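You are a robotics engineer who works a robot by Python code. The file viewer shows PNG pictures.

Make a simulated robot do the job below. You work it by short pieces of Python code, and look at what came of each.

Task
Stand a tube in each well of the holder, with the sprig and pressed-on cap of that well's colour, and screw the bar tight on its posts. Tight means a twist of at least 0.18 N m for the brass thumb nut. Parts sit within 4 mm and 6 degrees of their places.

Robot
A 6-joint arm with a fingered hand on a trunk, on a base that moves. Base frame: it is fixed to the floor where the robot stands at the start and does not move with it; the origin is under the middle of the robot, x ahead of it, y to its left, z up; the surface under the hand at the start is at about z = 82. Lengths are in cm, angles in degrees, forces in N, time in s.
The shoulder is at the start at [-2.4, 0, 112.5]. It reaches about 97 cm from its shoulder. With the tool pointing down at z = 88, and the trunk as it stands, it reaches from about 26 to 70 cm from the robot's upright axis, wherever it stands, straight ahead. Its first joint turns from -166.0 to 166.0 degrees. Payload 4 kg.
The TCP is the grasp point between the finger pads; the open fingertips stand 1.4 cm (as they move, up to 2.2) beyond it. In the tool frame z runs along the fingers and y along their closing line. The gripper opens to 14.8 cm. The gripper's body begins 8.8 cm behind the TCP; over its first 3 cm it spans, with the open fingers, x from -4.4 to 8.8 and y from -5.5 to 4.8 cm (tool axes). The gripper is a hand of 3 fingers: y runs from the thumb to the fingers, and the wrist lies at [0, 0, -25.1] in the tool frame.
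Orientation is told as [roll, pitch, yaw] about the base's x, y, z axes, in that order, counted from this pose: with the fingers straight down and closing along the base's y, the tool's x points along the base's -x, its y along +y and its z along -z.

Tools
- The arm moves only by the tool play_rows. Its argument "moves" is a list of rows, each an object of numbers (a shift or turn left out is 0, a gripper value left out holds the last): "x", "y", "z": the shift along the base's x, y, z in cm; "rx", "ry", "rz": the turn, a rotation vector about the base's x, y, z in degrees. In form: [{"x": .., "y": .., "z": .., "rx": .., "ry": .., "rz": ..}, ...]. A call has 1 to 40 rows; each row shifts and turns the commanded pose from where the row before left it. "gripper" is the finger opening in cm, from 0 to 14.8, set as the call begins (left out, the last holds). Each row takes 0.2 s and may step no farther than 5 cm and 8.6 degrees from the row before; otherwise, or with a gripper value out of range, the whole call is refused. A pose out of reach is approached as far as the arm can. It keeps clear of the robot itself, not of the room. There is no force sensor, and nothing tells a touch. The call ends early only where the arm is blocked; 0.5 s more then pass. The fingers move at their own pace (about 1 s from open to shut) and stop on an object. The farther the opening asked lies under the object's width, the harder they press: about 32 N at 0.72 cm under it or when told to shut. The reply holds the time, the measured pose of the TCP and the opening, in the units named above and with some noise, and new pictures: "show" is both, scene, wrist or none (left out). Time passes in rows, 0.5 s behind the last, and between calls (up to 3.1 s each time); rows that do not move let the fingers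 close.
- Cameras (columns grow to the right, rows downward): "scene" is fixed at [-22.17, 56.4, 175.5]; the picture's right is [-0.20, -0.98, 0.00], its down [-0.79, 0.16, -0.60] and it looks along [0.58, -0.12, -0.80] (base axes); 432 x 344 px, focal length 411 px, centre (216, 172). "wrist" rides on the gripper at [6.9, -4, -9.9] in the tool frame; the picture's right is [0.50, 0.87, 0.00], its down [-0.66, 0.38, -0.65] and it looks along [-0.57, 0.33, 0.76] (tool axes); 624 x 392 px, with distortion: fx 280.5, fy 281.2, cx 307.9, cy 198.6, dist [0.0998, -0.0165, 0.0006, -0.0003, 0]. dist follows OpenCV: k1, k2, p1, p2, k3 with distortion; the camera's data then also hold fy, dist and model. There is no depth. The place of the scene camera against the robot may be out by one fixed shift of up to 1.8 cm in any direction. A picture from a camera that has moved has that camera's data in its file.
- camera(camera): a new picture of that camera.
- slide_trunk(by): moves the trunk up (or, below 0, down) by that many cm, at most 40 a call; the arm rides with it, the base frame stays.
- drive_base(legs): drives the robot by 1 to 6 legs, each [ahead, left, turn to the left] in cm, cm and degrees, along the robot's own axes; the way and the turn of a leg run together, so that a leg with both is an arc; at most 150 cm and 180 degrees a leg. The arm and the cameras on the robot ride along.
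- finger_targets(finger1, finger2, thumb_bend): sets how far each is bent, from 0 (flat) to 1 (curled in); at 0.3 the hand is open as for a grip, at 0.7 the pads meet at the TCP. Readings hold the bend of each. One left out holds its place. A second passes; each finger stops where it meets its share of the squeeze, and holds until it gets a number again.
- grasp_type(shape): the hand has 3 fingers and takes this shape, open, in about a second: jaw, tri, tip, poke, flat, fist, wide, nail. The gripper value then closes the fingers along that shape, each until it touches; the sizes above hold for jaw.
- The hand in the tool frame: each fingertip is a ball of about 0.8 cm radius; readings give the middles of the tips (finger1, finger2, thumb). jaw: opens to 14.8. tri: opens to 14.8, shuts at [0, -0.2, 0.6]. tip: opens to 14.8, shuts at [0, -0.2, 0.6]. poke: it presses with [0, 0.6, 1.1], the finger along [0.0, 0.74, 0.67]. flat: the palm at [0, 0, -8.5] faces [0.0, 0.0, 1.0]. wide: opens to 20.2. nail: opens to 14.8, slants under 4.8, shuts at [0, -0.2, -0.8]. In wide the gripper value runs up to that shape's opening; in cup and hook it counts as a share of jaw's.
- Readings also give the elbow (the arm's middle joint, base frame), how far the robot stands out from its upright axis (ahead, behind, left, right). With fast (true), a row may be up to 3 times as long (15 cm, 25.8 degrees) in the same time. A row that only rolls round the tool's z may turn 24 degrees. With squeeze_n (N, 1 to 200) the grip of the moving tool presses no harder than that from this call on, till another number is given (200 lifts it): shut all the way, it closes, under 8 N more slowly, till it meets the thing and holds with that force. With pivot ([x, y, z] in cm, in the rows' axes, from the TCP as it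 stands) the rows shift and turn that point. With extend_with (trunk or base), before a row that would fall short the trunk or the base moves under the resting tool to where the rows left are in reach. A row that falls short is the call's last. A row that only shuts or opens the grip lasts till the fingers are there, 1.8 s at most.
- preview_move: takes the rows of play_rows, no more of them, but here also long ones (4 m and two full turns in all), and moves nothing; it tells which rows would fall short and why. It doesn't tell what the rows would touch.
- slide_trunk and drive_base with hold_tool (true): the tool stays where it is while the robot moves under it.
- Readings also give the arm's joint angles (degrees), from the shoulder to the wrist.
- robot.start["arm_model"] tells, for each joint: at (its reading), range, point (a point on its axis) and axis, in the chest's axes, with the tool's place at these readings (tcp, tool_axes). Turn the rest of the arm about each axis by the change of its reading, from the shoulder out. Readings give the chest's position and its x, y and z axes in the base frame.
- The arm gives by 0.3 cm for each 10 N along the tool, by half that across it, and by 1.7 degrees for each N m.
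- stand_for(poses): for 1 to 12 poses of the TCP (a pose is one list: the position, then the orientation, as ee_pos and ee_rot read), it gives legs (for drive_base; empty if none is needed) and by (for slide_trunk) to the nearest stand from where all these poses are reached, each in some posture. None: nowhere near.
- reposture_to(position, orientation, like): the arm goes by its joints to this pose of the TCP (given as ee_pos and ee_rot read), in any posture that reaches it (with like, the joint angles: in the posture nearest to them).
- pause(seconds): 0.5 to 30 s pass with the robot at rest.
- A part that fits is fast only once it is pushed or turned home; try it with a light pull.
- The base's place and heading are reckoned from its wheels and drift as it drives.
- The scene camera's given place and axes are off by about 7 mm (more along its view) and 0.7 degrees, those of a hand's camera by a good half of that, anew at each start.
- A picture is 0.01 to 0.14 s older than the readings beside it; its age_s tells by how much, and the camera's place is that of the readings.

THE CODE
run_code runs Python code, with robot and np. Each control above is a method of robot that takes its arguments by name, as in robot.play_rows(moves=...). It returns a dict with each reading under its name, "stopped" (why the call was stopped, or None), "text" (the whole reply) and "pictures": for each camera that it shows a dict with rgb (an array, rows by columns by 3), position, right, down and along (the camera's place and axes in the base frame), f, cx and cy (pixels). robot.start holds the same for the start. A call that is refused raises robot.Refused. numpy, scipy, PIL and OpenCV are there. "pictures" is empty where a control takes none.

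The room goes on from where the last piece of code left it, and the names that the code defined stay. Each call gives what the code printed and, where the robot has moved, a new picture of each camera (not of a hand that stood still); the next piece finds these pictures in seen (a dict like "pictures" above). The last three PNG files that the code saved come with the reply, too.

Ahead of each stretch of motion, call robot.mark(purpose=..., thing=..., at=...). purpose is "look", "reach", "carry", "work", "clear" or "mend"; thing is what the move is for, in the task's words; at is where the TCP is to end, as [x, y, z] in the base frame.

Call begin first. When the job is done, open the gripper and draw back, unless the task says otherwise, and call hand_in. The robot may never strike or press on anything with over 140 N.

Request:
begin()

```text
The code runs in /workdir/runs/start0.
time_s: 0.0
ee_pos: [22.83, 44.46, 116.77]
ee_rot: [0.1, -0.1, 0.0]
gripper_width: 14.77
shape: jaw
bend: [0.3, 0.3, 0.3]
fingertips: [[7.07, 4.09, 0.62], [-7.15, 4.13, 0.55], [0.01, -8.17, 0.58]]
joint angles: [-64.6, 16.8, 0.0, 83.3, -7.1, 76.7, -24.0]
elbow: [8.4, 13.45, 146.26]
trunk travel left (down, up): [-27.5, 4.2]
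robot x, y, heading: [-0.03, 0.18, -0.0]
stands out: [31.0, 27.8, 49.7, 26.0]
chest position: [-5.43, -0.07, 112.93]
chest axes: [[0.9912, 0.0, -0.1322], [0.0, 1.0, 0.0], [0.1322, 0.0, 0.9912]]
at 0 s; pictures: scene, wrist
```

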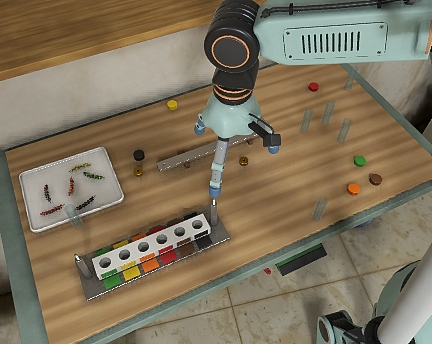

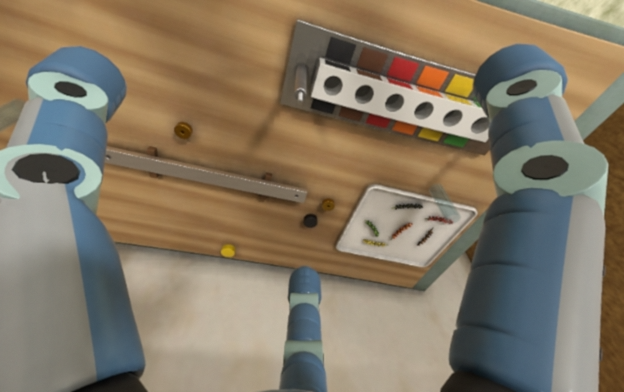

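```python
import numpy as np, cv2, json
from PIL import Image
S=robot.start
for k,v in S.items():
    if k not in('pictures','text'): print(k,v)
for c,p in S['pictures'].items():
    print(c,{k:v for k,v in p.items() if k!='rgb'})
def up(p,name,box=None,s=3):
    im=p['rgb'] if isinstance(p,dict) else p
    if box: im=im[box[1]:box[3],box[0]:box[2]]
    Image.fromarray(cv2.resize(np.ascontiguousarray(im),None,fx=s,fy=s,interpolation=cv2.INTER_CUBIC)).save(name)
up(S['pictures']['scene'],'s.png',None,4)
up(S['pictures']['wrist'],'w.png',None,3)
```

```text
stopped None
time_s 0.0
ee_pos [22.83, 44.46, 116.77]
ee_rot [0.1, -0.1, 0.0]
gripper_width 14.77
shape jaw
bend [0.3, 0.3, 0.3]
fingertips [[7.07, 4.09, 0.62], [-7.15, 4.13, 0.55], [0.01, -8.17, 0.58]]
joint angles [-64.6, 16.8, 0.0, 83.3, -7.1, 76.7, -24.0]
elbow [8.4, 13.45, 146.26]
trunk travel left (down, up) [-27.5, 4.2]
robot x, y, heading [-0.03, 0.18, -0.0]
stands out [31.0, 27.8, 49.7, 26.0]
chest position [-5.43, -0.07, 112.93]
chest axes [[0.9912, 0.0, -0.1322], [0.0, 1.0, 0.0], [0.1322, 0.0, 0.9912]]
arm_model {'at': [-64.57, 16.8, 0.0, 83.31, -7.07, 76.67, -23.98], 'range': [[-164.0, 164.0], [-84.0, 118.0], [0.0, 0.0], [2.0, 147.0], [-164.0, 164.0], [-115.0, 115.0], [-172.0, 172.0]], 'point': [[3.0, 0.0, -16.75], [3.0, 0.0, 0.0], [4.39, 2.93, 10.75], [9.21, 13.06, 34.74], [14.17, 23.49, 36.55], [24.1, 44.39, 32.42], [25.03, 44.39, 25.48]], 'axis': [[0.0, 0.0, -1.0], [-0.9031, 0.4294, 0.0], [0.0, 0.0, 0.0], [-0.9031, 0.4294, 0.0], [0.4227, 0.8891, -0.1756], [-0.9055, 0.4066, -0.1211], [0.1327, 0.0004, -0.9912]], 'slides': [False, False, False, False, False, False, False], 'tcp': [27.43, 44.4, 7.57], 'tool_axes': [[-0.9912, 0.0002, -0.1327], [0.0002, 1.0, 0.0005], [0.1327, 0.0004, -0.9912]]}
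scene {'position': array([-22.17,  56.4 , 175.5 ]), 'right': array([-0.2035, -0.9791,  0.    ]), 'down': array([-0.786 ,  0.1634, -0.5962]), 'along': array([ 0.5837, -0.1213, -0.8028]), 'f': 411.2, 'cx': 216.0, 'cy': 172.0, 'age_s': 0.044}
wrist {'position': array([ 16.09,  40.43, 126.77]), 'right': array([-0.5003,  0.8658,  0.    ]), 'down': array([0.6553, 0.3787, 0.6536]), 'along': array([ 0.5659,  0.327 , -0.7568]), 'f': 280.5, 'cx': 307.9, 'cy': 198.6, 'fy': 281.2, 'dist': array([ 0.0998, -0.0165,  0.0006, -0.0003,  0.    ]), 'model': 'radial', 'age_s': 0.052}
at 0 s; pictures: s.png, w.png
```

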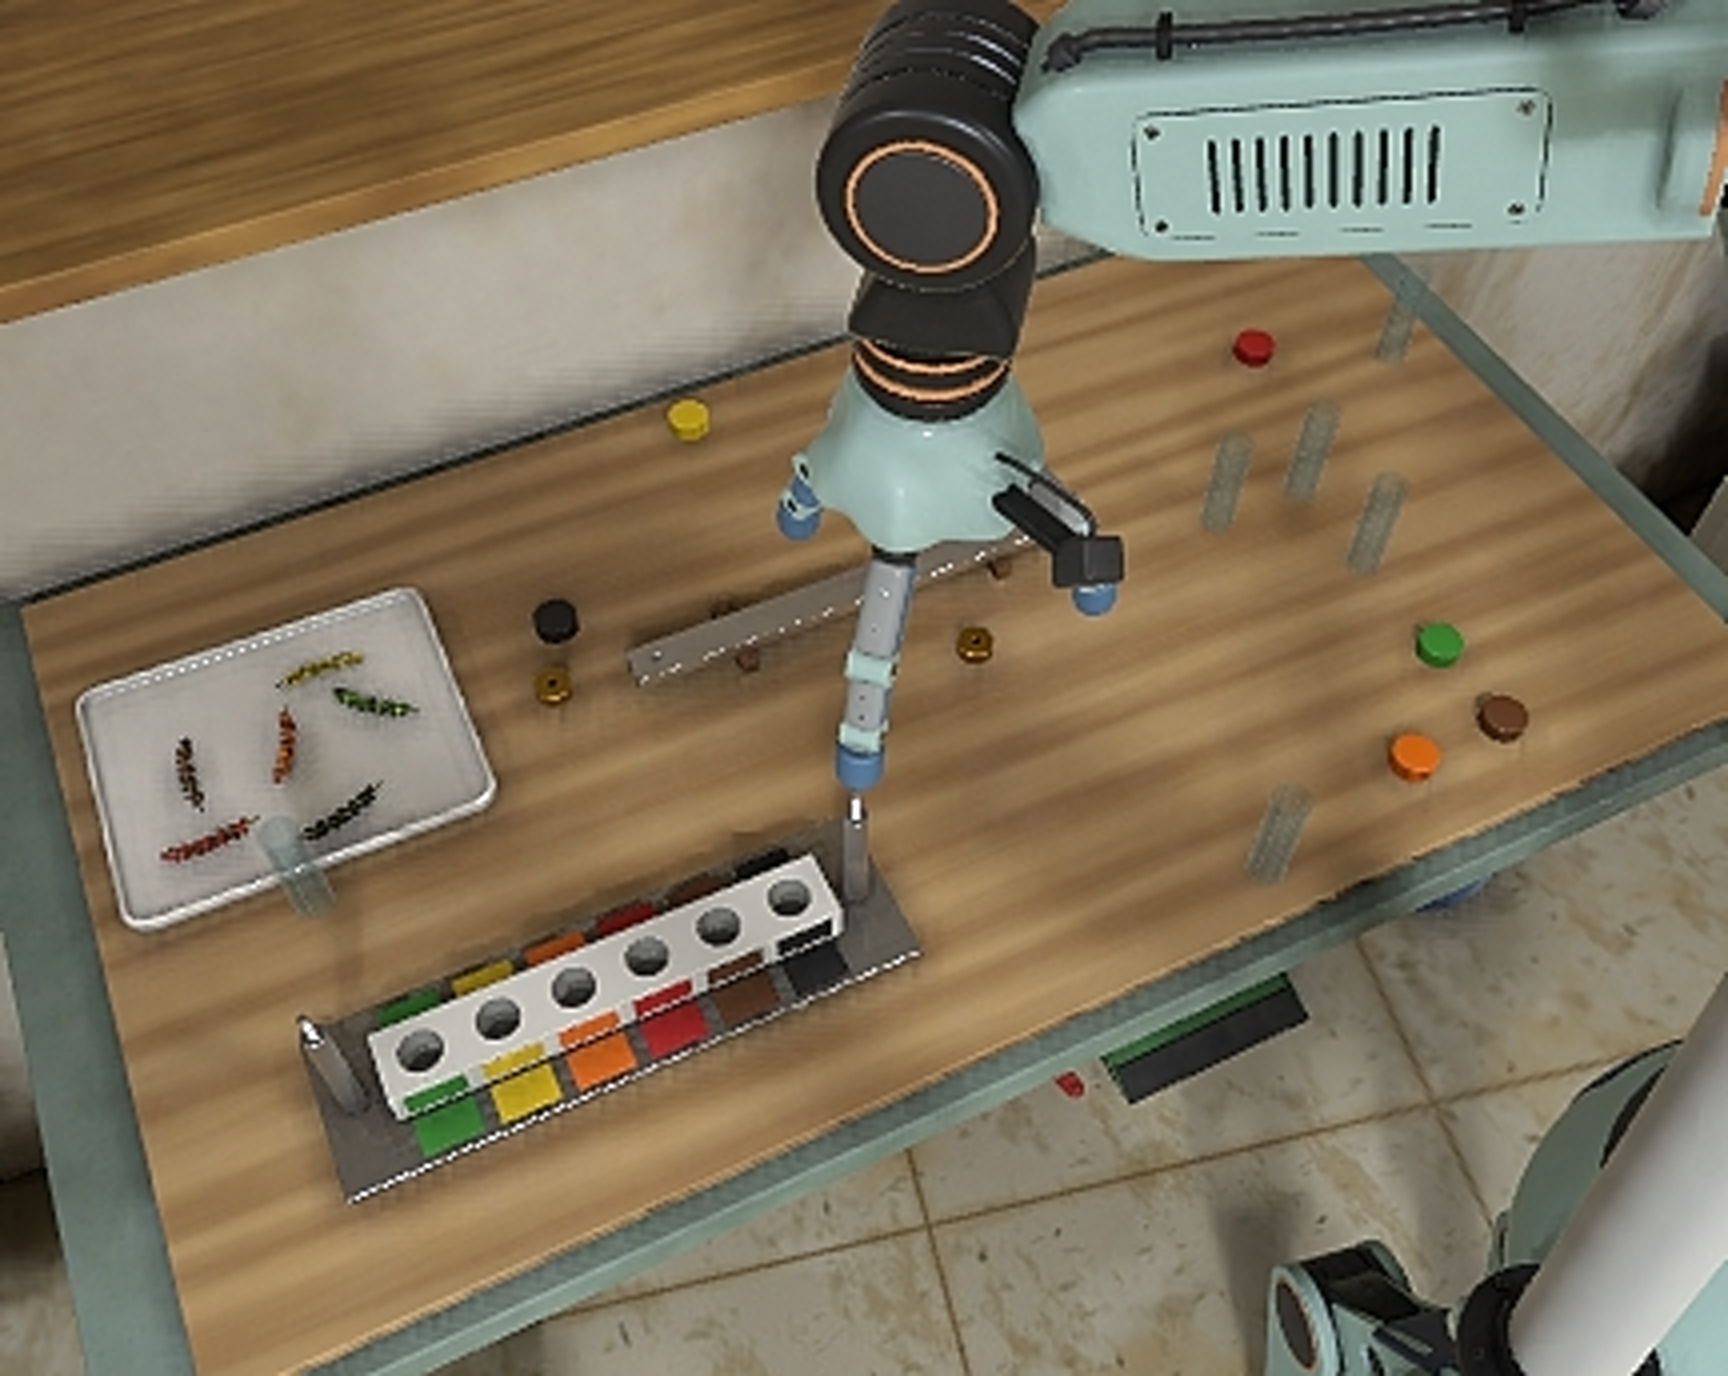

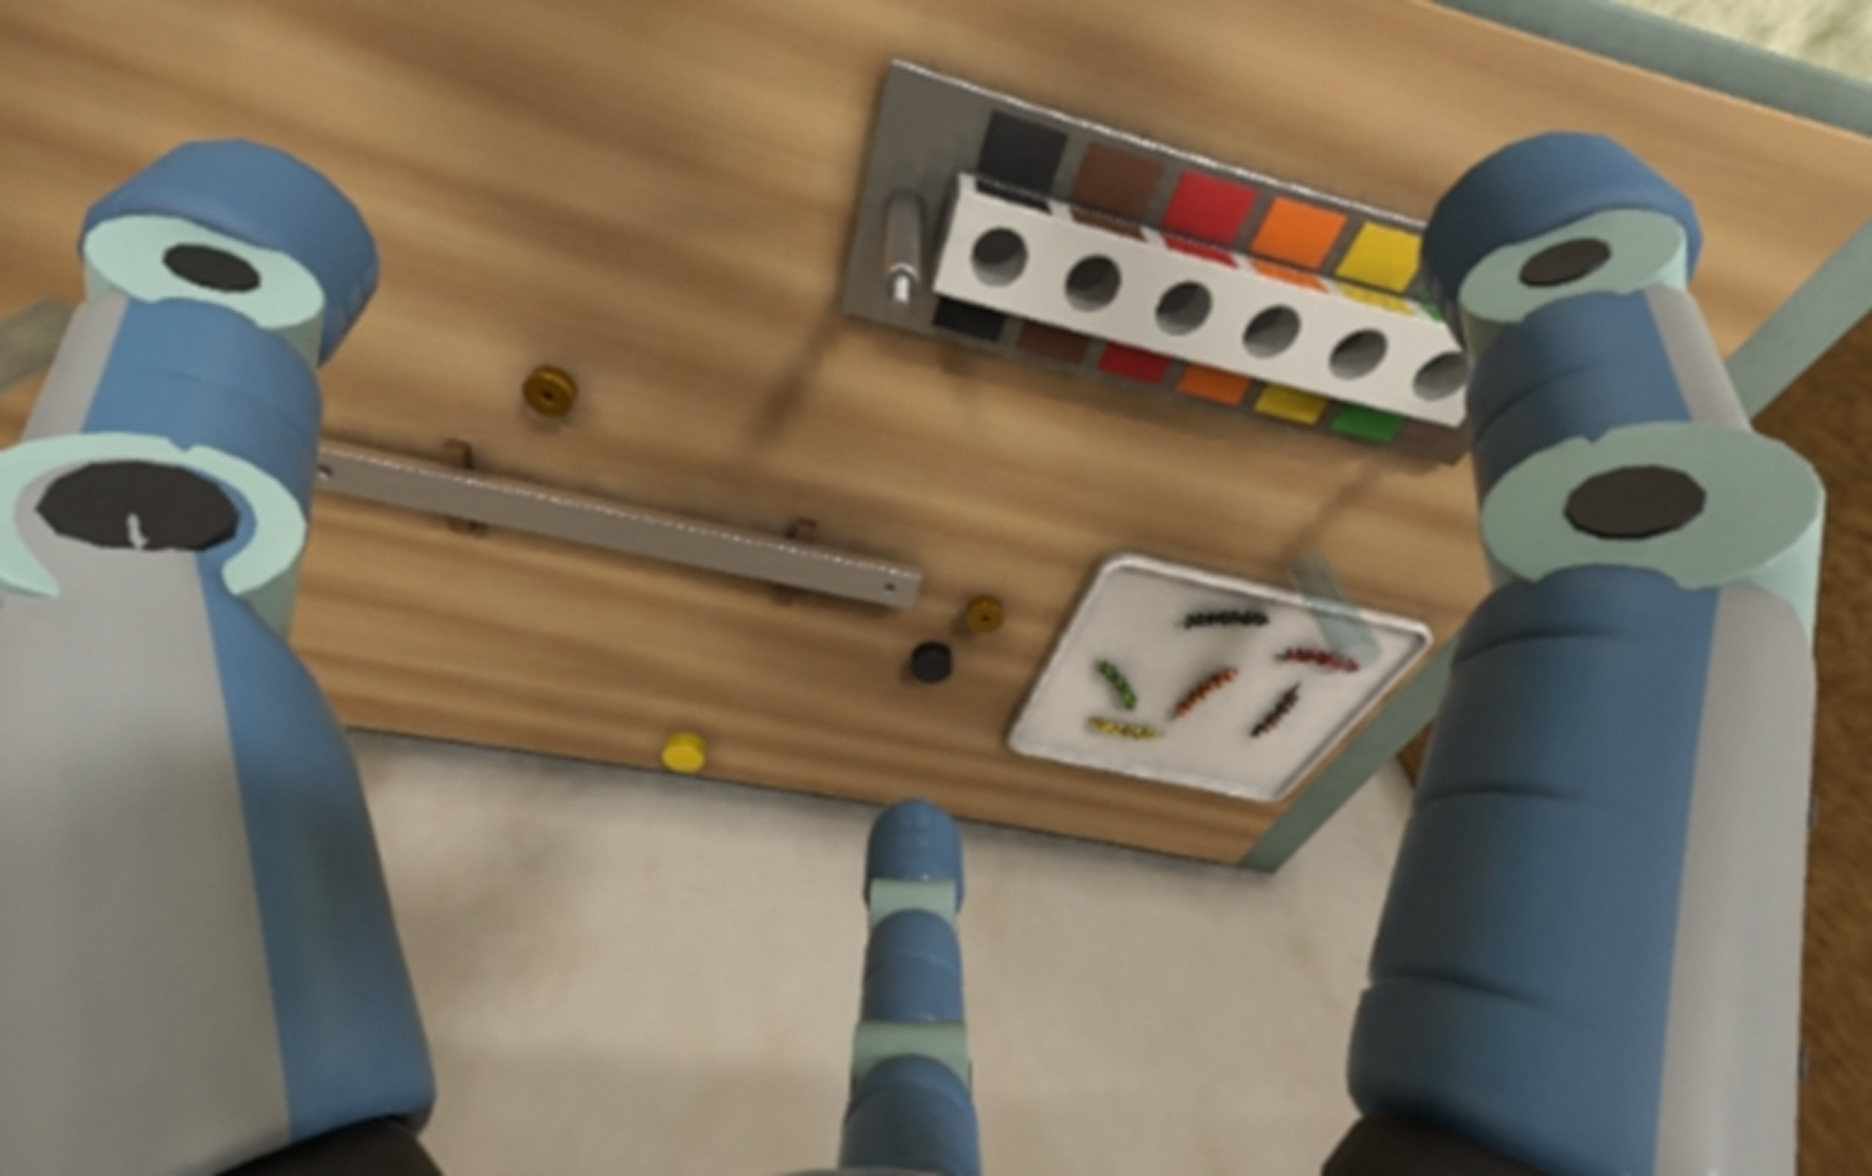

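```python
from scipy.spatial.transform import Rotation as Rot
from scipy.optimize import least_squares
def snap(cam,n=6):
    ps=[robot.camera(camera=cam) for _ in range(n)]
    p=dict(ps[-1]['pictures'][cam])
    p['rgb']=np.clip(np.mean([q['pictures'][cam]['rgb'].astype(float) for q in ps],0)+.5,0,255).astype(np.uint8)
    for k in('position','right','down','along'): p[k]=np.mean([q['pictures'][cam][k] for q in ps],0)
    if 'ee_pos' in ps[-1]:
        p['ee']=np.mean([q['ee_pos'] for q in ps],0); p['rot']=np.mean([q['ee_rot'] for q in ps],0)
    p['last']={k:v for k,v in ps[-1].items() if k not in('pictures',)}
    return p
def KD(p):
    K=np.array([[p['f'],0,p['cx']],[0,p.get('fy',p['f']),p['cy']],[0,0,1.]])
    return K,np.array(p.get('dist',np.zeros(5)),float)
def ray(p,u,v):
    K,D=KD(p)
    x=cv2.undistortPointsIter(np.array([[[u,v]]],float),K,D,None,None,(3,50,1e-9))[0,0]
    d=p['right']*x[0]+p['down']*x[1]+p['along']
    return np.array(p['position']),d/np.linalg.norm(d)
def onz(p,u,v,z):
    o,d=ray(p,u,v); return o+d*(z-o[2])/d[2]
def proj(p,X):
    X=np.atleast_2d(np.array(X,float))-p['position']
    c=np.stack([X@p['right'],X@p['down'],X@p['along']],1)
    K,D=KD(p)
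    return cv2.projectPoints(c,np.zeros(3),np.zeros(3),K,D)[0][:,0]
def tri(obs):
    A=np.zeros((3,3));b=np.zeros(3)
    for p,u,v in obs:
        o,d=ray(p,u,v);M=np.eye(3)-np.outer(d,d);A+=M;b+=M@o
    X=np.linalg.solve(A,b)
    return X,[np.round(proj(p,X)[0]-[u,v],1) for p,u,v in obs]
np.set_printoptions(precision=2,suppress=True,linewidth=160)
s0=snap('scene',10); w0=snap('wrist',10)
print(s0['last'])
def S4(x,y): return (x+.5)/4-.5,(y+.5)/4-.5
def W3(x,y): return (x+.5)/3-.5,(y+.5)/3-.5
F={'wblack':((789,897),(999,256)),'wbrown':((718,926),(1092,282)),'wred':((646,956),(1183,307)),'worange':((573,987),(1271,331)),'wyellow':((498,1018),(1357,354)),
'ycap':((688,414),(683,755)),'kcap':((556,615),(931,664)),'nut1':((553,683),(985,616)),'nut2':((975,641),(548,395)),'barhole':((657,657),(890,587)),'posttop':((856,798),(902,300)),'platecorner':((921,953),(894,61))}
for k,(a,b) in F.items(): print(k,*tri([(s0,*S4(*a)),(w0,*W3(*b))]))
up(s0,'a.png',(0,130,240,310),7); up(s0,'b.png',(260,50,432,240),7); up(w0,'c.png',(260,0,500,280),6)
```

```text
{'stopped': None, 'text': 'taken', 'taken': ''}
wblack [26.55 50.5  87.95] [array([2. , 1.6]), array([0.9, 5. ])]
wbrown [25.57 54.99 87.6 ] [array([2.1, 2. ]), array([0.5, 5.4])]
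wred [24.48 59.49 87.46] [array([2.1, 2.2]), array([0.1, 5.4])]
worange [23.38 63.96 87.36] [array([2. , 2.3]), array([-0.2,  5.3])]
wyellow [22.27 68.43 87.34] [array([2. , 2.5]), array([-0.4,  5.3])]
ycap [75.4  50.95 81.87] [array([-0.6,  1.5]), array([-1.7,  1.4])]
kcap [54.83 62.98 83.49] [array([0.3, 2.6]), array([-1.4,  3.2])]
nut1 [48.37 63.63 84.05] [array([0.6, 2.6]), array([-1.1,  3.3])]
nut2 [45.05 34.34 85.81] [array([1.2, 1.4]), array([0.7, 3.3])]
barhole [48.54 56.31 84.98] [array([0.5, 2.3]), array([-1.1,  3.1])]
posttop [27.47 46.18 96.23] [array([1.9, 1.7]), array([1.1, 5.6])]
platecorner [22.81 43.14 85.36] [array([1.9, 0.7]), array([2. , 4.2])]
at 0 s; pictures: a.png, b.png, c.png
```

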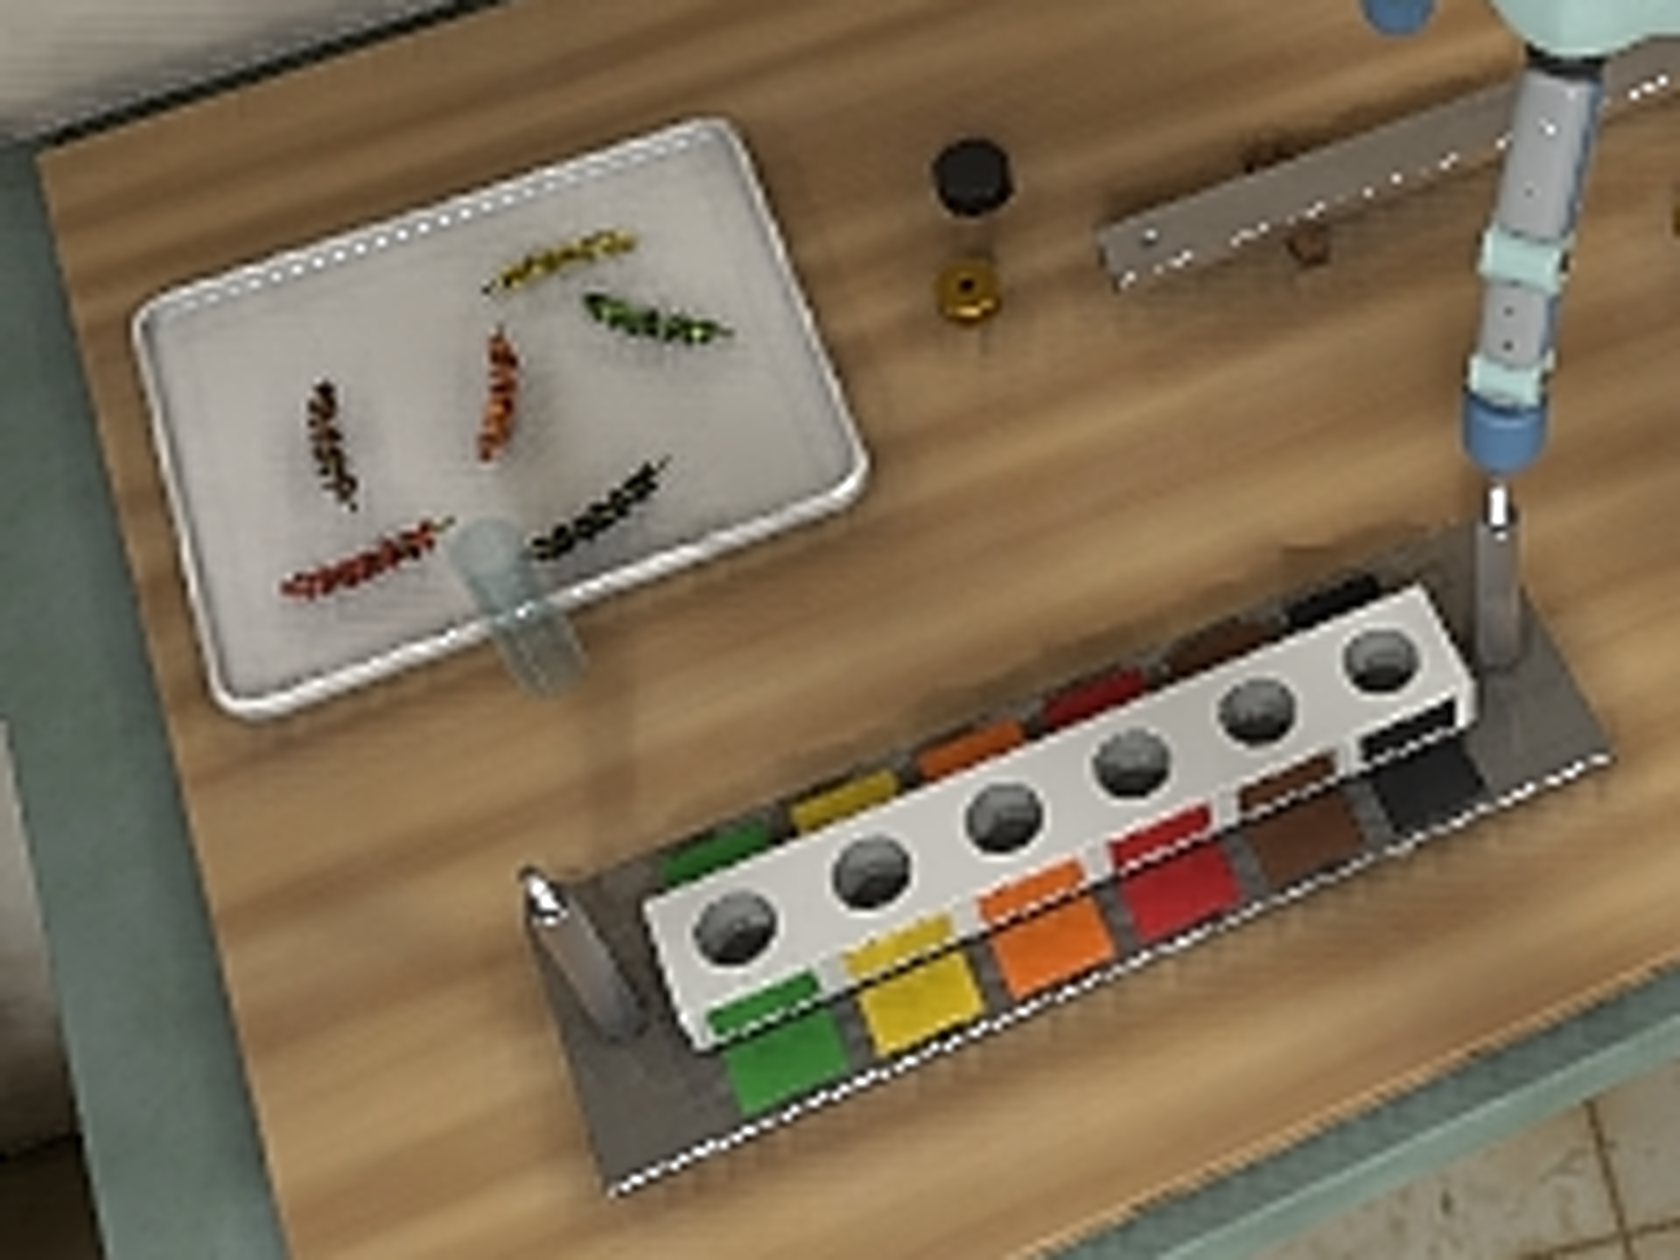

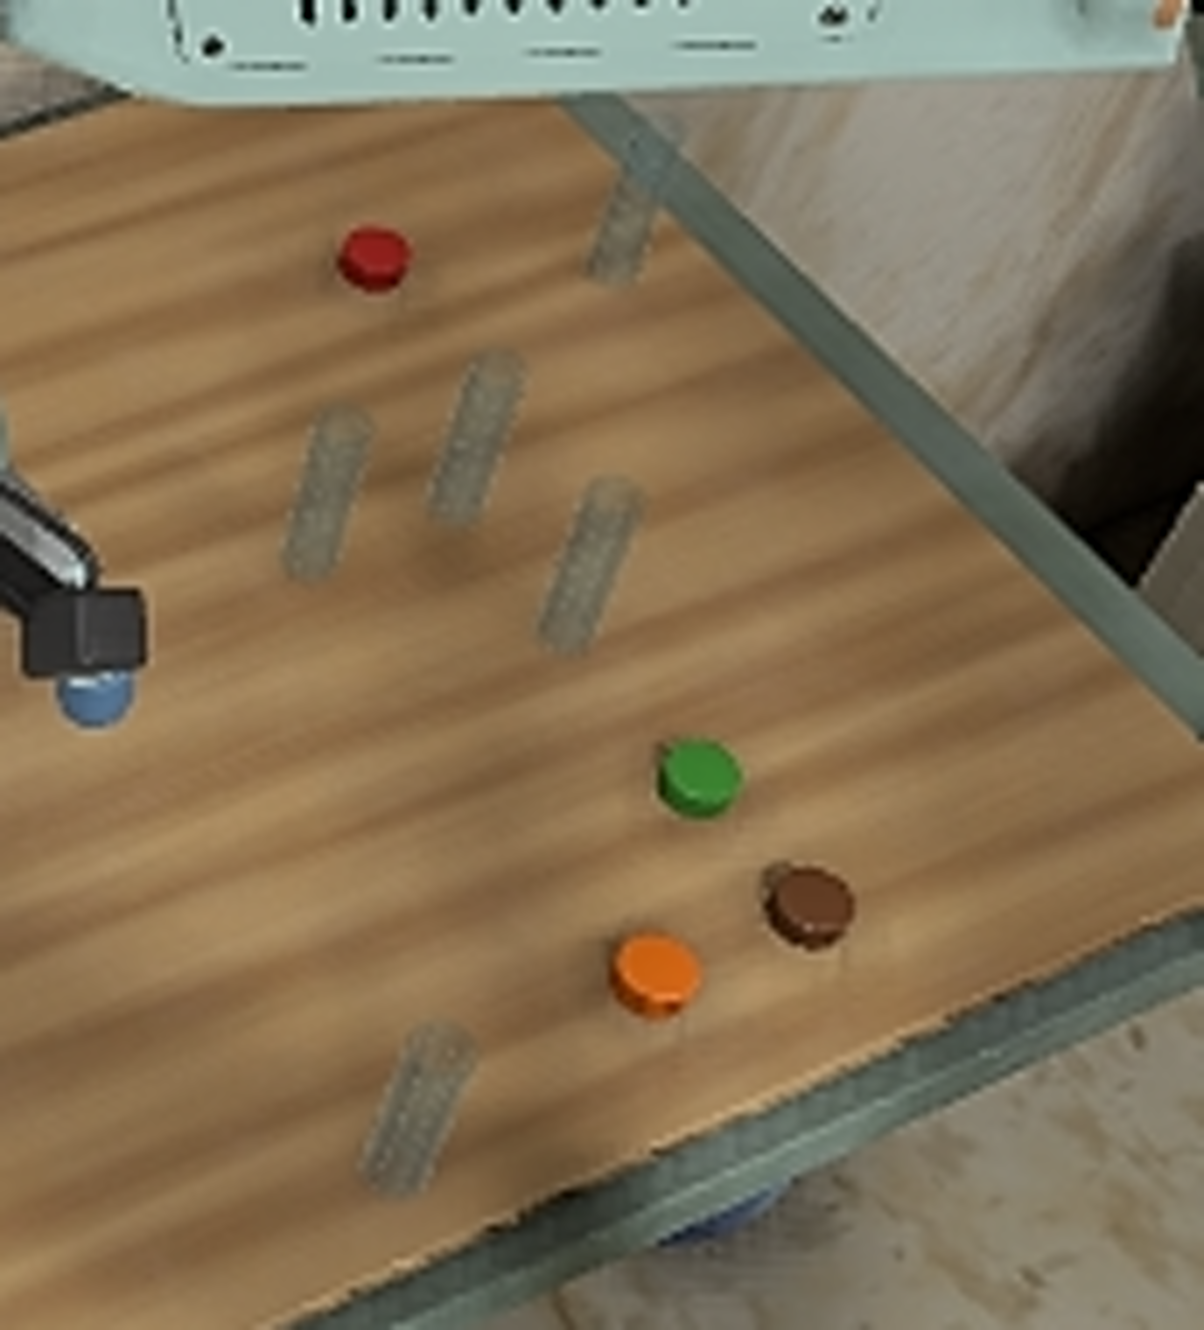

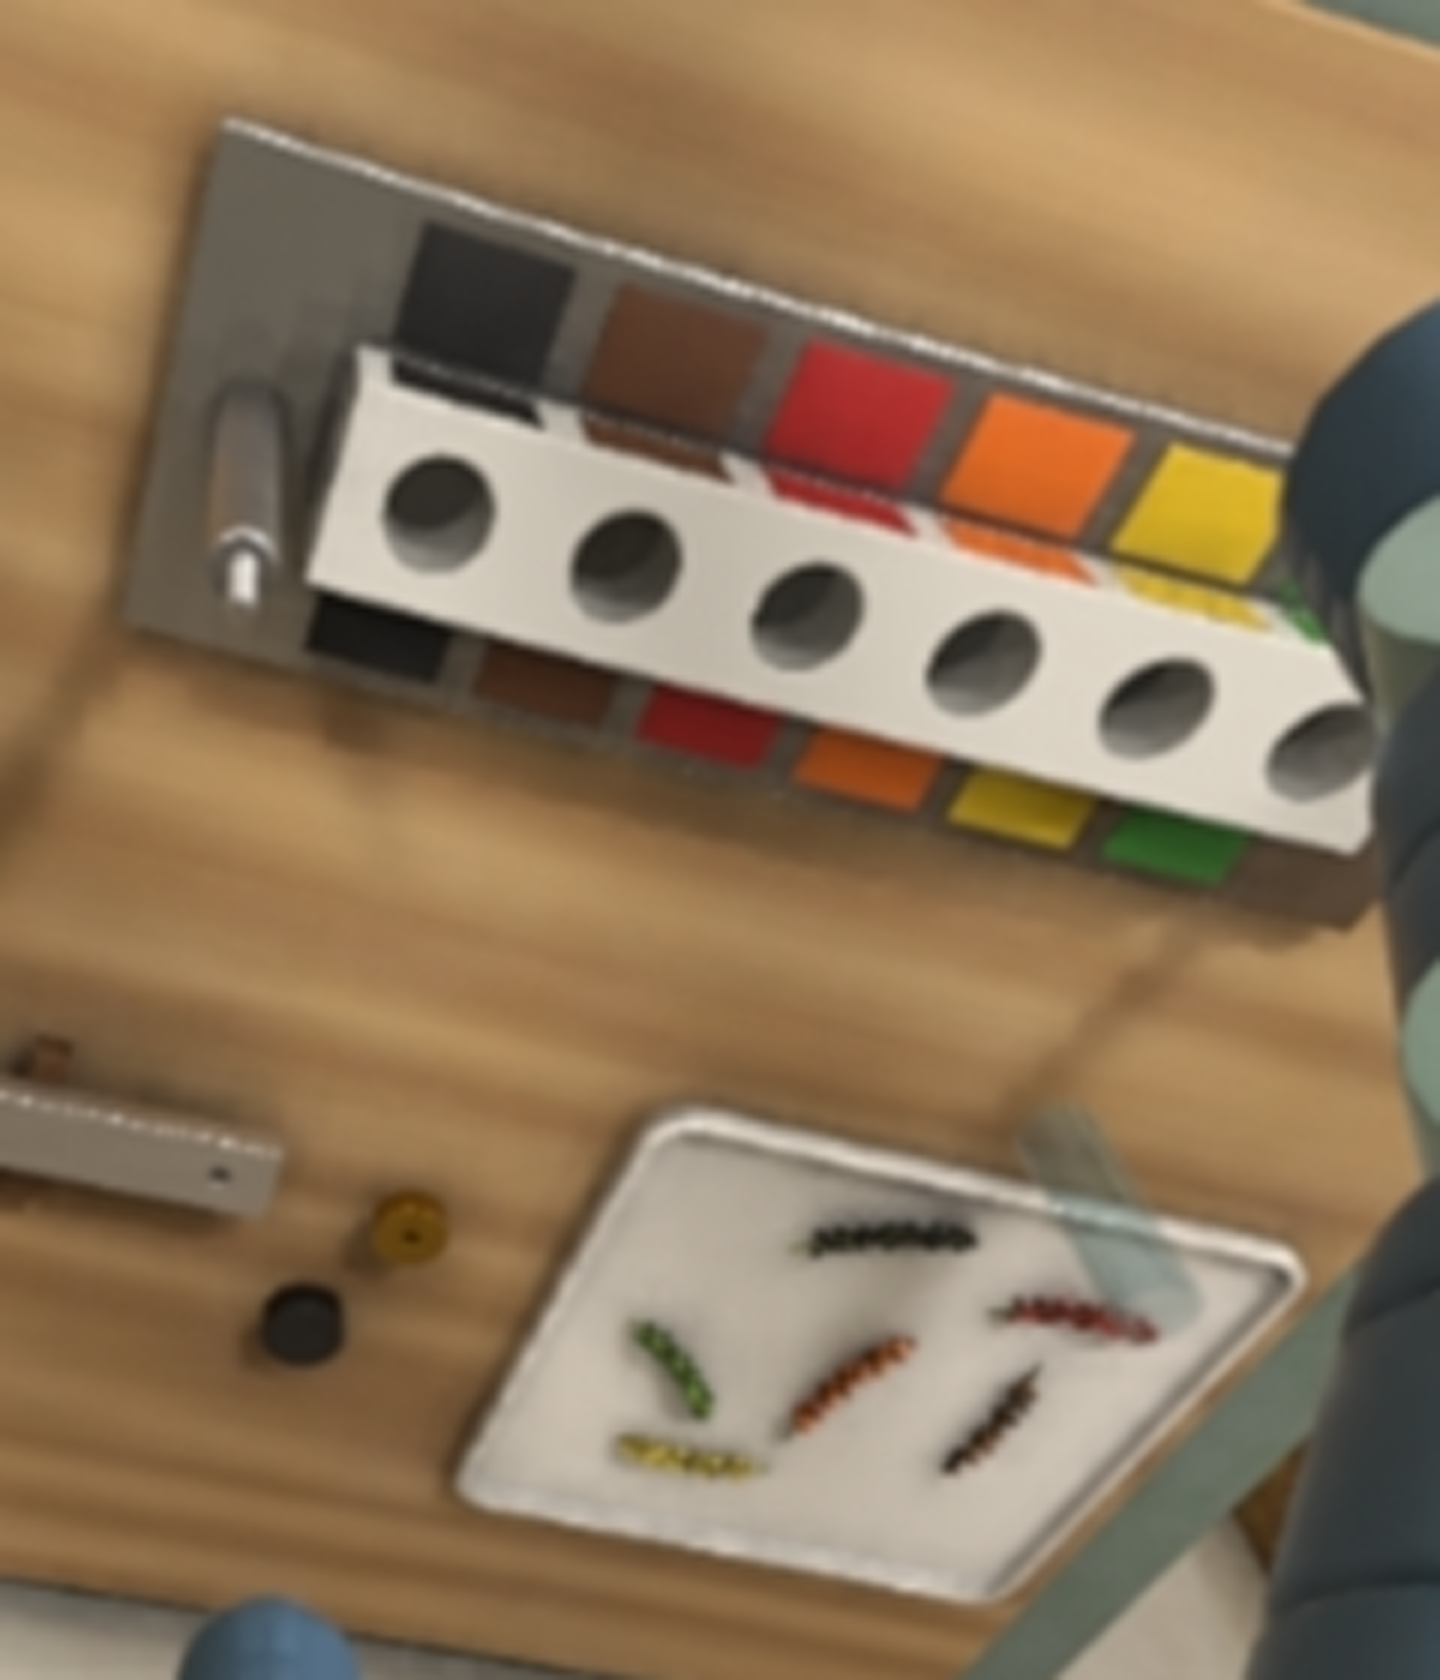

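```python
ps=[robot.camera(camera='wrist') for _ in range(8)]
print(ps[0].keys())
for q in ps: 
    p=q['pictures']['wrist']; print(np.round(p['position'],3),np.round(p['along'],4).tolist(),p['age_s'])
R0=np.array([[-1,0,0],[0,1,0],[0,0,-1.]])
def Rtool(rpy): return Rot.from_euler('xyz',rpy,degrees=True).as_matrix()@R0
def rpy_of(R): return Rot.from_matrix(R@R0.T).as_euler('xyz',degrees=True)
tips=np.array(S['ee_pos'])+np.array(S['fingertips'])@Rtool(S['ee_rot']).T
print(tips,proj(s0,tips),proj(w0,tips))
def view(p,name,box=None,s=4,pts=None,lines=None,grid=None,gain=None):
    im=p['rgb']; H,W=im.shape[:2]
    if box is None: box=(0,0,W,H)
    box=[int(max(0,box[0])),int(max(0,box[1])),int(min(W,box[2])),int(min(H,box[3]))]
    im=im[box[1]:box[3],box[0]:box[2]]
    if gain:
        a=im.astype(float); lo,hi=np.percentile(a,[1,99]); im=np.clip((a-lo)/(hi-lo)*255,0,255).astype(np.uint8)
    im=cv2.resize(np.ascontiguousarray(im),None,fx=s,fy=s,interpolation=cv2.INTER_CUBIC)
    T=lambda q:(int(round(((q[0]-box[0]+.5)*s-.5)*8)),int(round(((q[1]-box[1]+.5)*s-.5)*8)))
    if lines is not None:
        for L in lines:
            cv2.polylines(im,[np.array([T(q) for q in L],np.int32)],False,(0,255,255),1,cv2.LINE_AA,3)
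    if pts is not None:
        for q in pts: cv2.circle(im,T(q),20,(255,0,255),-1,cv2.LINE_AA,3)
    if grid:
        for x in range((box[0]//grid+1)*grid,box[2],grid):
            X=T((x,0))[0]//8; cv2.line(im,(X,0),(X,8),(255,255,255),1); cv2.putText(im,str(x),(X-12,20),0,.4,(255,255,255),1)
        for y in range((box[1]//grid+1)*grid,box[3],grid):
            Y=T((0,y))[1]//8; cv2.line(im,(0,Y),(8,Y),(255,255,255),1); cv2.putText(im,str(y),(10,Y+4),0,.4,(255,255,255),1)
    if name: Image.fromarray(im).save(name)
    return im
view(s0,'a.png',(180,90,300,230),9,pts=proj(s0,tips),grid=10)
view(w0,'b.png',None,2,pts=proj(w0,tips),grid=20)
for k,(x,y) in {'t1':(1218,522),'t2':(1299,492),'t3':(1363,563),'t4':(1392,354),'t5':(1265,872),'t6':(316,905),'red':(1253,352),'green':(1439,649),'brown':(1502,723),'orange':(1415,761),'yellow':(688,425),'black':(556,626),'corner_bl':(25,608),'corner_f':(290,1370),'front_r':(1728,720),'back_r':(1110,258),'right':(1362,258),'right2':(1728,628),'tray1':(80,700),'tray2':(412,592),'tray3':(497,795),'tray4':(135,928)}.items():
    print(k,onz(s0,*S4(x,y),82))
```

```text
dict_keys(['stopped', 'text', 'taken', 'pictures'])
[ 16.09  40.43 126.77] [0.5659, 0.327, -0.7568] 0.052
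[ 16.09  40.43 126.77] [0.5659, 0.327, -0.7568] 0.052
[ 16.09  40.43 126.77] [0.5659, 0.327, -0.7568] 0.052
[ 16.09  40.43 126.77] [0.5659, 0.327, -0.7568] 0.052
[ 16.09  40.43 126.77] [0.5659, 0.327, -0.7568] 0.052
[ 16.09  40.43 126.77] [0.5659, 0.327, -0.7568] 0.052
[ 16.09  40.43 126.77] [0.5659, 0.327, -0.7568] 0.052
[ 16.09  40.43 126.77] [0.5659, 0.327, -0.7568] 0.052
[[ 15.76  48.55 116.14]
 [ 29.98  48.59 116.24]
 [ 22.82  36.29 116.18]] [[215.8  196.94]
 [200.55 135.88]
 [272.75 154.33]] [[510.38  83.45]
 [309.67 280.02]
 [111.77  83.29]]
t1 [55.96 12.58 82.  ]
t2 [57.68  5.38 82.  ]
t3 [49.79  3.28 82.  ]
t4 [71.01 -7.84 82.  ]
t5 [25.93 19.71 82.  ]
t6 [36.07 80.52 82.  ]
red [73.61  3.43 82.  ]
green [40.96  1.03 82.  ]
brown [33.93 -0.61 82.  ]
orange [32.16  6.61 82.  ]
yellow [74.65 50.86 82.  ]
black [56.05 63.19 82.  ]
corner_bl [ 65.69 101.25  82.  ]
corner_f [ 7.21 82.14 82.  ]
front_r [ 30.95 -16.17  82.  ]
back_r [87.71 11.6  82.  ]
right [ 83.2 -10.1  82. ]
right2 [ 38.49 -20.37  82.  ]
tray1 [56.18 96.66 82.  ]
tray2 [61.45 73.33 82.  ]
tray3 [42.18 68.47 82.  ]
tray4 [36.72 91.86 82.  ]
at 0 s; pictures: a.png, b.png
```

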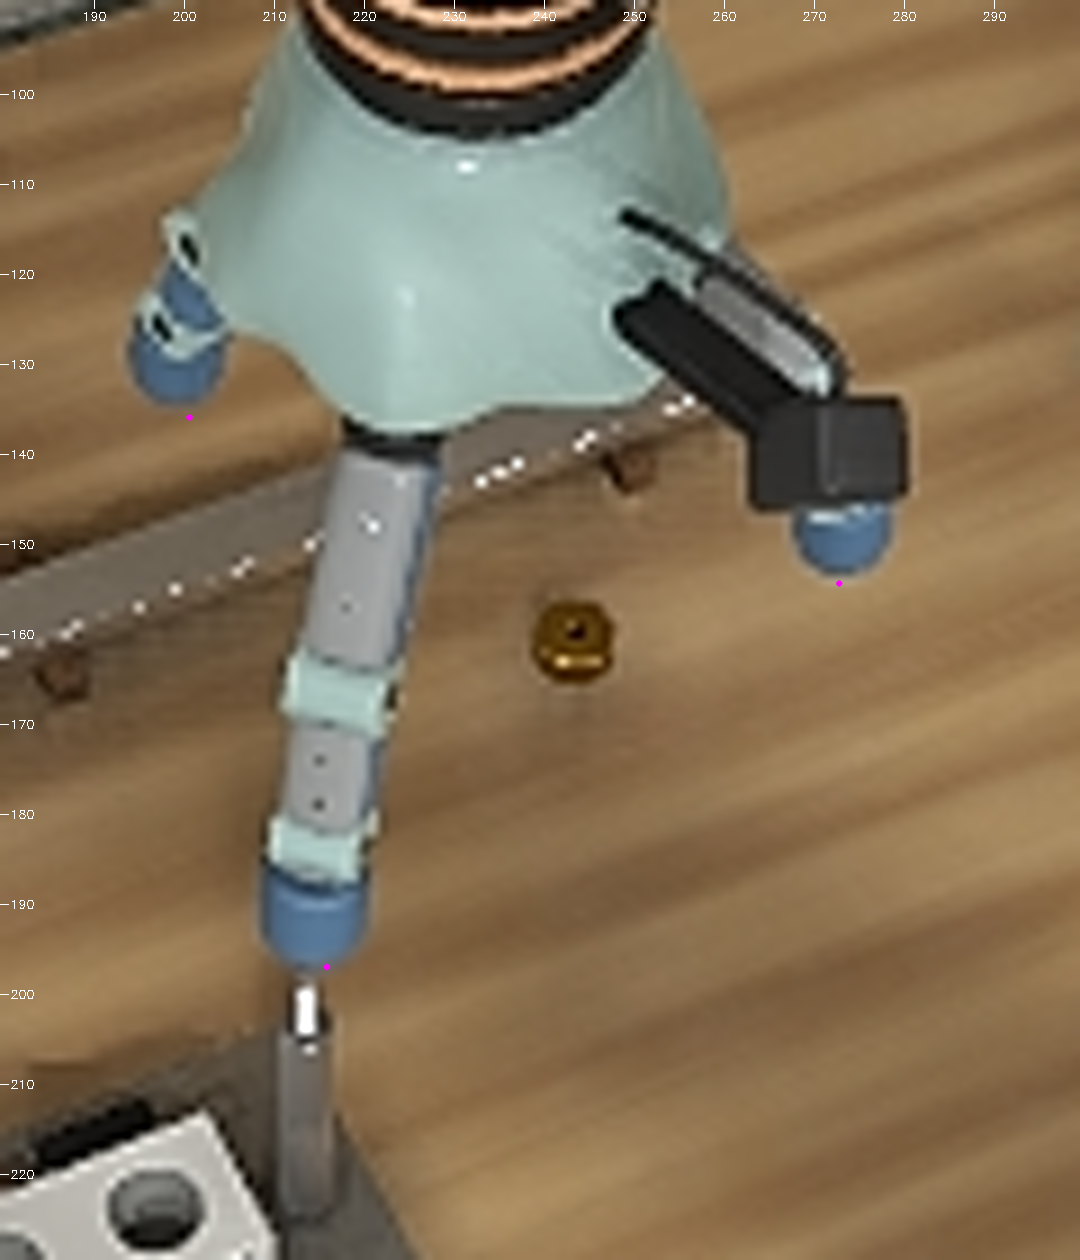

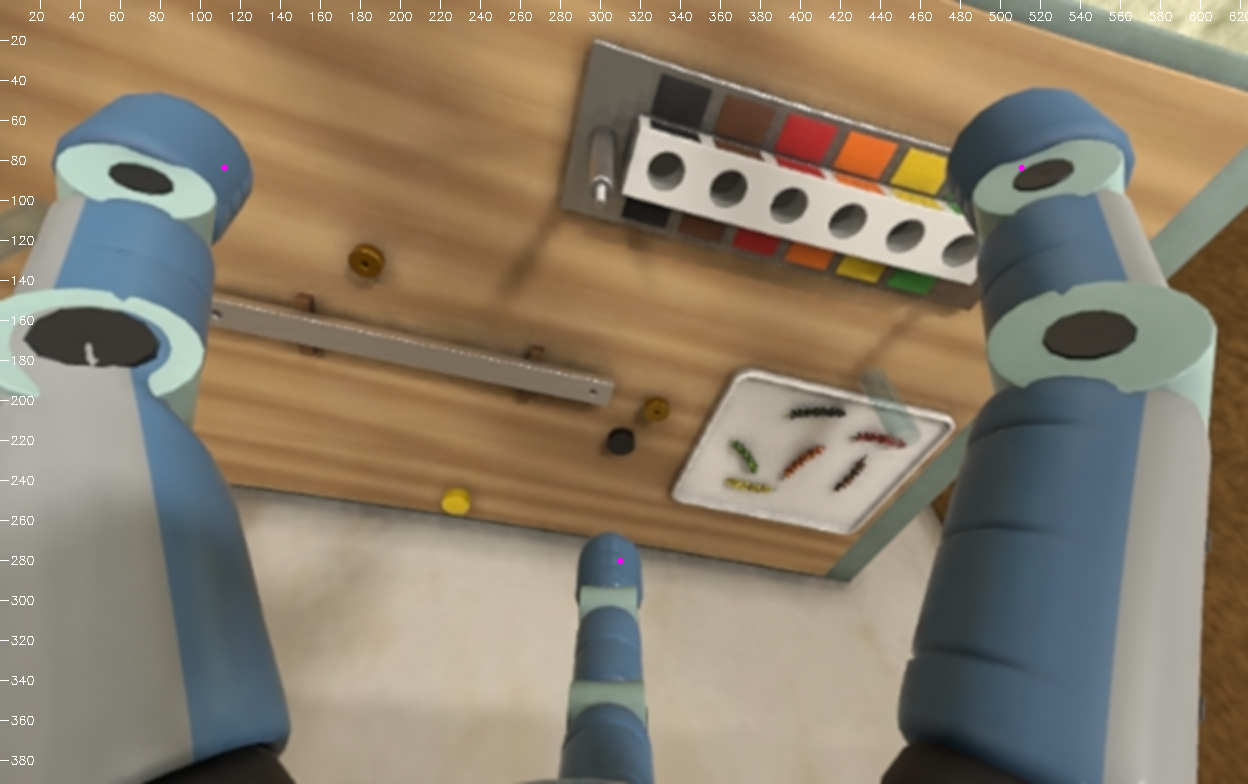

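```python
P={'t1':[55,12.5,89],'t2':[57,5.4,89],'t3':[49,3.3,89],'t4':[70,-7.8,89],'t5':[25,19.7,89],'t6':[35,80.5,89],'red':[72.5,3.4,83.5],'green':[40,1,83.5],'yellow':[74,51,83.5],'black':[55,63,83.5],'wk':[25.5,50.5,92],'wg':[20,73,92],'tr':[48,88,83.5],'tr2':[56,78,83.5]}
def sf(names):
    try:
        r=robot.stand_for(poses=[P[n]+[0,0,0] for n in names]); print(names,r['text'])
    except Exception as e: print(names,'ERR',e)
for n in P: sf([n])
sf(['t1','t2','t3','t4','t5','wk','wg'])
sf(['t1','t2','t3','t4','t5','wk','wg','red','green','yellow','black'])
sf(['wk','wg','tr','tr2','t6','yellow','black'])
sf(['wk','wg','tr','tr2','t6'])
r=robot.preview_move(moves=[dict(x=47,y=-52,z=-27)]);print(r)
r=robot.preview_move(moves=[dict(x=60,y=-44,z=-33)]);print(r)
```

```text
['t1'] legs: []
by: 0.0
['t2'] legs: [[7.5, 0.0, 0.0]]
by: 0.0
['t3'] legs: []
by: 0.0
['t4'] legs: [[15.0, -7.5, 0.0]]
by: 0.0
['t5'] legs: []
by: 0.0
['t6'] legs: [[0.0, 37.5, 0.0]]
by: 0.0
['red'] legs: [[22.5, -7.5, 0.0]]
by: -20.0
['green'] legs: []
by: 0.0
['yellow'] legs: [[15.0, 45.0, 0.0], [0.0, 0.0, 15.0]]
by: -20.0
['black'] legs: [[7.5, 37.5, 0.0]]
by: -10.0
['wk'] legs: []
by: 0.0
['wg'] legs: [[0.0, 22.5, 0.0]]
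by: 0.0
['tr'] legs: [[7.5, 52.5, 0.0]]
by: -20.0
['tr2'] legs: [[15.0, 45.0, 0.0], [0.0, 0.0, 15.0]]
by: -20.0
['t1', 't2', 't3', 't4', 't5', 'wk', 'wg'] legs: None
by: None
['t1', 't2', 't3', 't4', 't5', 'wk', 'wg', 'red', 'green', 'yellow', 'black'] legs: None
by: None
['wk', 'wg', 'tr', 'tr2', 't6', 'yellow', 'black'] legs: [[15.0, 45.0, 0.0], [0.0, 0.0, 15.0]]
by: -20.0
['wk', 'wg', 'tr', 'tr2', 't6'] legs: [[7.5, 52.5, 0.0]]
by: -20.0
{'stopped': None, 'text': "would fall short: row 1 (row 1: the arm would meet the robot's body; short by 72.9 cm and 0.0 degrees; no clear posture reaches the last pose from here; it does with the base 10.0 cm ahead and 0.0 to the left; it does with the tool turned by [0.0, -15.0, 0.0] degrees about the base axes; with extend_with the robot looks for a place from which the rows are in reach)\nfingertips at the last pose, as now bent (base frame): [[62.7, -3.5, 89.2], [76.9, -3.5, 89.2], [69.8, -15.8, 89.2]]", 'would fall short': "row 1 (row 1: the arm would meet the robot's body; short by 72.9 cm and 0.0 degrees; no clear posture reaches the last pose from here; it does with the base 10.0 cm ahead and 0.0 to the left; it does with the tool turned by [0.0, -15.0, 0.0] degrees about the base axes; with extend_with the robot looks for a place from which the rows are in reach)", 'fingertips at the last pose, as now bent (base frame)': [[62.7, -3.5, 89.2], [76.9, -3.5, 89.2], [69.8, -15.8, 89.2]], 'pictures': {}}
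{'stopped': None, 'text': 'would fall short: row 1 (row 1: the arm is stretched; short by 18.5 cm and 0.0 degrees; no clear posture reaches the last pose from here; it does with the base 20.0 cm ahead and 0.0 to the left; with extend_with the robot looks for a place from which the rows are in reach)\nfingertips at the last pose, as now bent (base frame): [[75.7, 4.5, 83.2], [89.9, 4.5, 83.2], [82.8, -7.8, 83.2]]', 'would fall short': 'row 1 (row 1: the arm is stretched; short by 18.5 cm and 0.0 degrees; no clear posture reaches the last pose from here; it does with the base 20.0 cm ahead and 0.0 to the left; with extend_with the robot looks for a place from which the rows are in reach)', 'fingertips at the last pose, as now bent (base frame)': [[75.7, 4.5, 83.2], [89.9, 4.5, 83.2], [82.8, -7.8, 83.2]], 'pictures': {}}
at 0 s; pictures: scene, wrist
```

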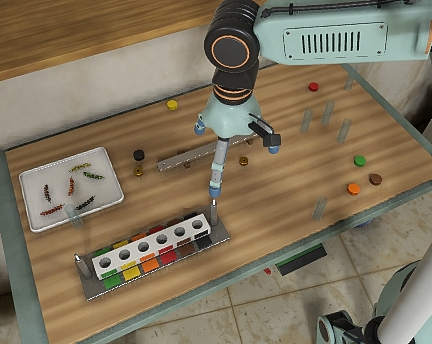

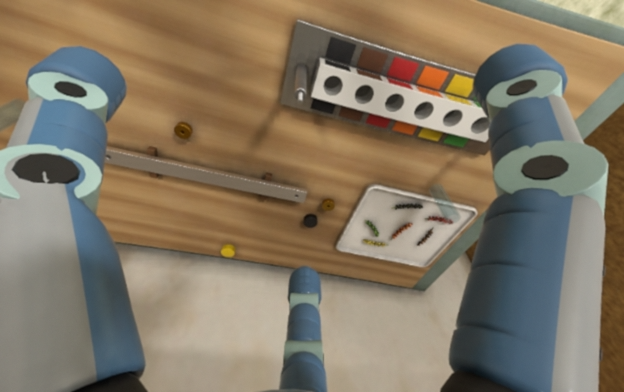

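```python
view(s0,'a.png',(230,180,432,344),7,grid=10)
ee=np.array(S['ee_pos'])
def pv(p,rv=(0,0,0)):
    d=np.array(p)-ee
    r=robot.preview_move(moves=[dict(x=d[0],y=d[1],z=d[2],rx=rv[0],ry=rv[1],rz=rv[2])]);return r['text'].split('\n')[0]
for p in [(65,0,89),(68,0,89),(70,0,89),(72,0,84),(75,0,84),(78,0,84),(0,70,89),(0,66,89),(20,65,92),(30,0,84),(26,20,89),(20,20,89)]:
    print(p,robot.stand_for(poses=[list(p)+[0,0,0]])['text'].replace('\n',' '),'|',pv(p))
```

```text
(65, 0, 89) legs: [[15.0, -7.5, 0.0]] by: 0.0 | would fall short: row 1 (row 1: the arm would meet the robot's body; short by 64.3 cm and 0.0 degrees; another posture of the arm reaches the last pose; with extend_with the robot looks for a place from which the rows are in reach)
(68, 0, 89) legs: [[15.0, -7.5, 0.0]] by: 0.0 | every row is in reach
(70, 0, 89) legs: [[15.0, -7.5, 0.0]] by: 0.0 | every row is in reach
(72, 0, 84) legs: [[22.5, -7.5, 0.0]] by: -20.0 | would fall short: row 1 (row 1: the arm is stretched; short by 3.1 cm and 0.0 degrees; no clear posture reaches the last pose from here; it does with the base 10.0 cm ahead and 0.0 to the left; it does with the tool turned by [21.0, -21.0, 0.0] degrees about the base axes; with extend_with the robot looks for a place from which the rows are in reach)
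(75, 0, 84) legs: [[22.5, -7.5, 0.0]] by: -20.0 | would fall short: row 1 (row 1: the arm is stretched; short by 7.5 cm and 0.0 degrees; no clear posture reaches the last pose from here; it does with the base 20.0 cm ahead and 0.0 to the left; it does with the tool turned by [0.0, -30.0, 0.0] degrees about the base axes; with extend_with the robot looks for a place from which the rows are in reach)
(78, 0, 84) legs: [[22.5, -7.5, 0.0]] by: -20.0 | would fall short: row 1 (row 1: the arm is stretched; short by 11.7 cm and 0.0 degrees; no clear posture reaches the last pose from here; it does with the base 20.0 cm ahead and 0.0 to the left; with extend_with the robot looks for a place from which the rows are in reach)
(0, 70, 89) legs: [[-7.5, 15.0, 0.0]] by: 0.0 | every row is in reach
(0, 66, 89) legs: [[0.0, 7.5, 0.0]] by: 0.0 | every row is in reach
(20, 65, 92) legs: [[0.0, 15.0, 0.0]] by: 0.0 | every row is in reach
(30, 0, 84) legs: [] by: 0.0 | would fall short: row 1 (row 1: the arm would meet the robot's body; short by 54.9 cm and 0.0 degrees; another posture of the arm reaches the last pose; with extend_with the robot looks for a place from which the rows are in reach)
(26, 20, 89) legs: [] by: 0.0 | would fall short: row 1 (row 1: the arm would meet the robot's body; short by 36.2 cm and 0.0 degrees; another posture of the arm reaches the last pose; with extend_with the robot looks for a place from which the rows are in reach)
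(20, 20, 89) legs: [] by: 0.0 | would fall short: row 1 (row 1: the arm would meet the robot's body; short by 36.4 cm and 0.0 degrees; another posture of the arm reaches the last pose; with extend_with the robot looks for a place from which the rows are in reach)
at 0 s; pictures: scene, wrist, a.png
```

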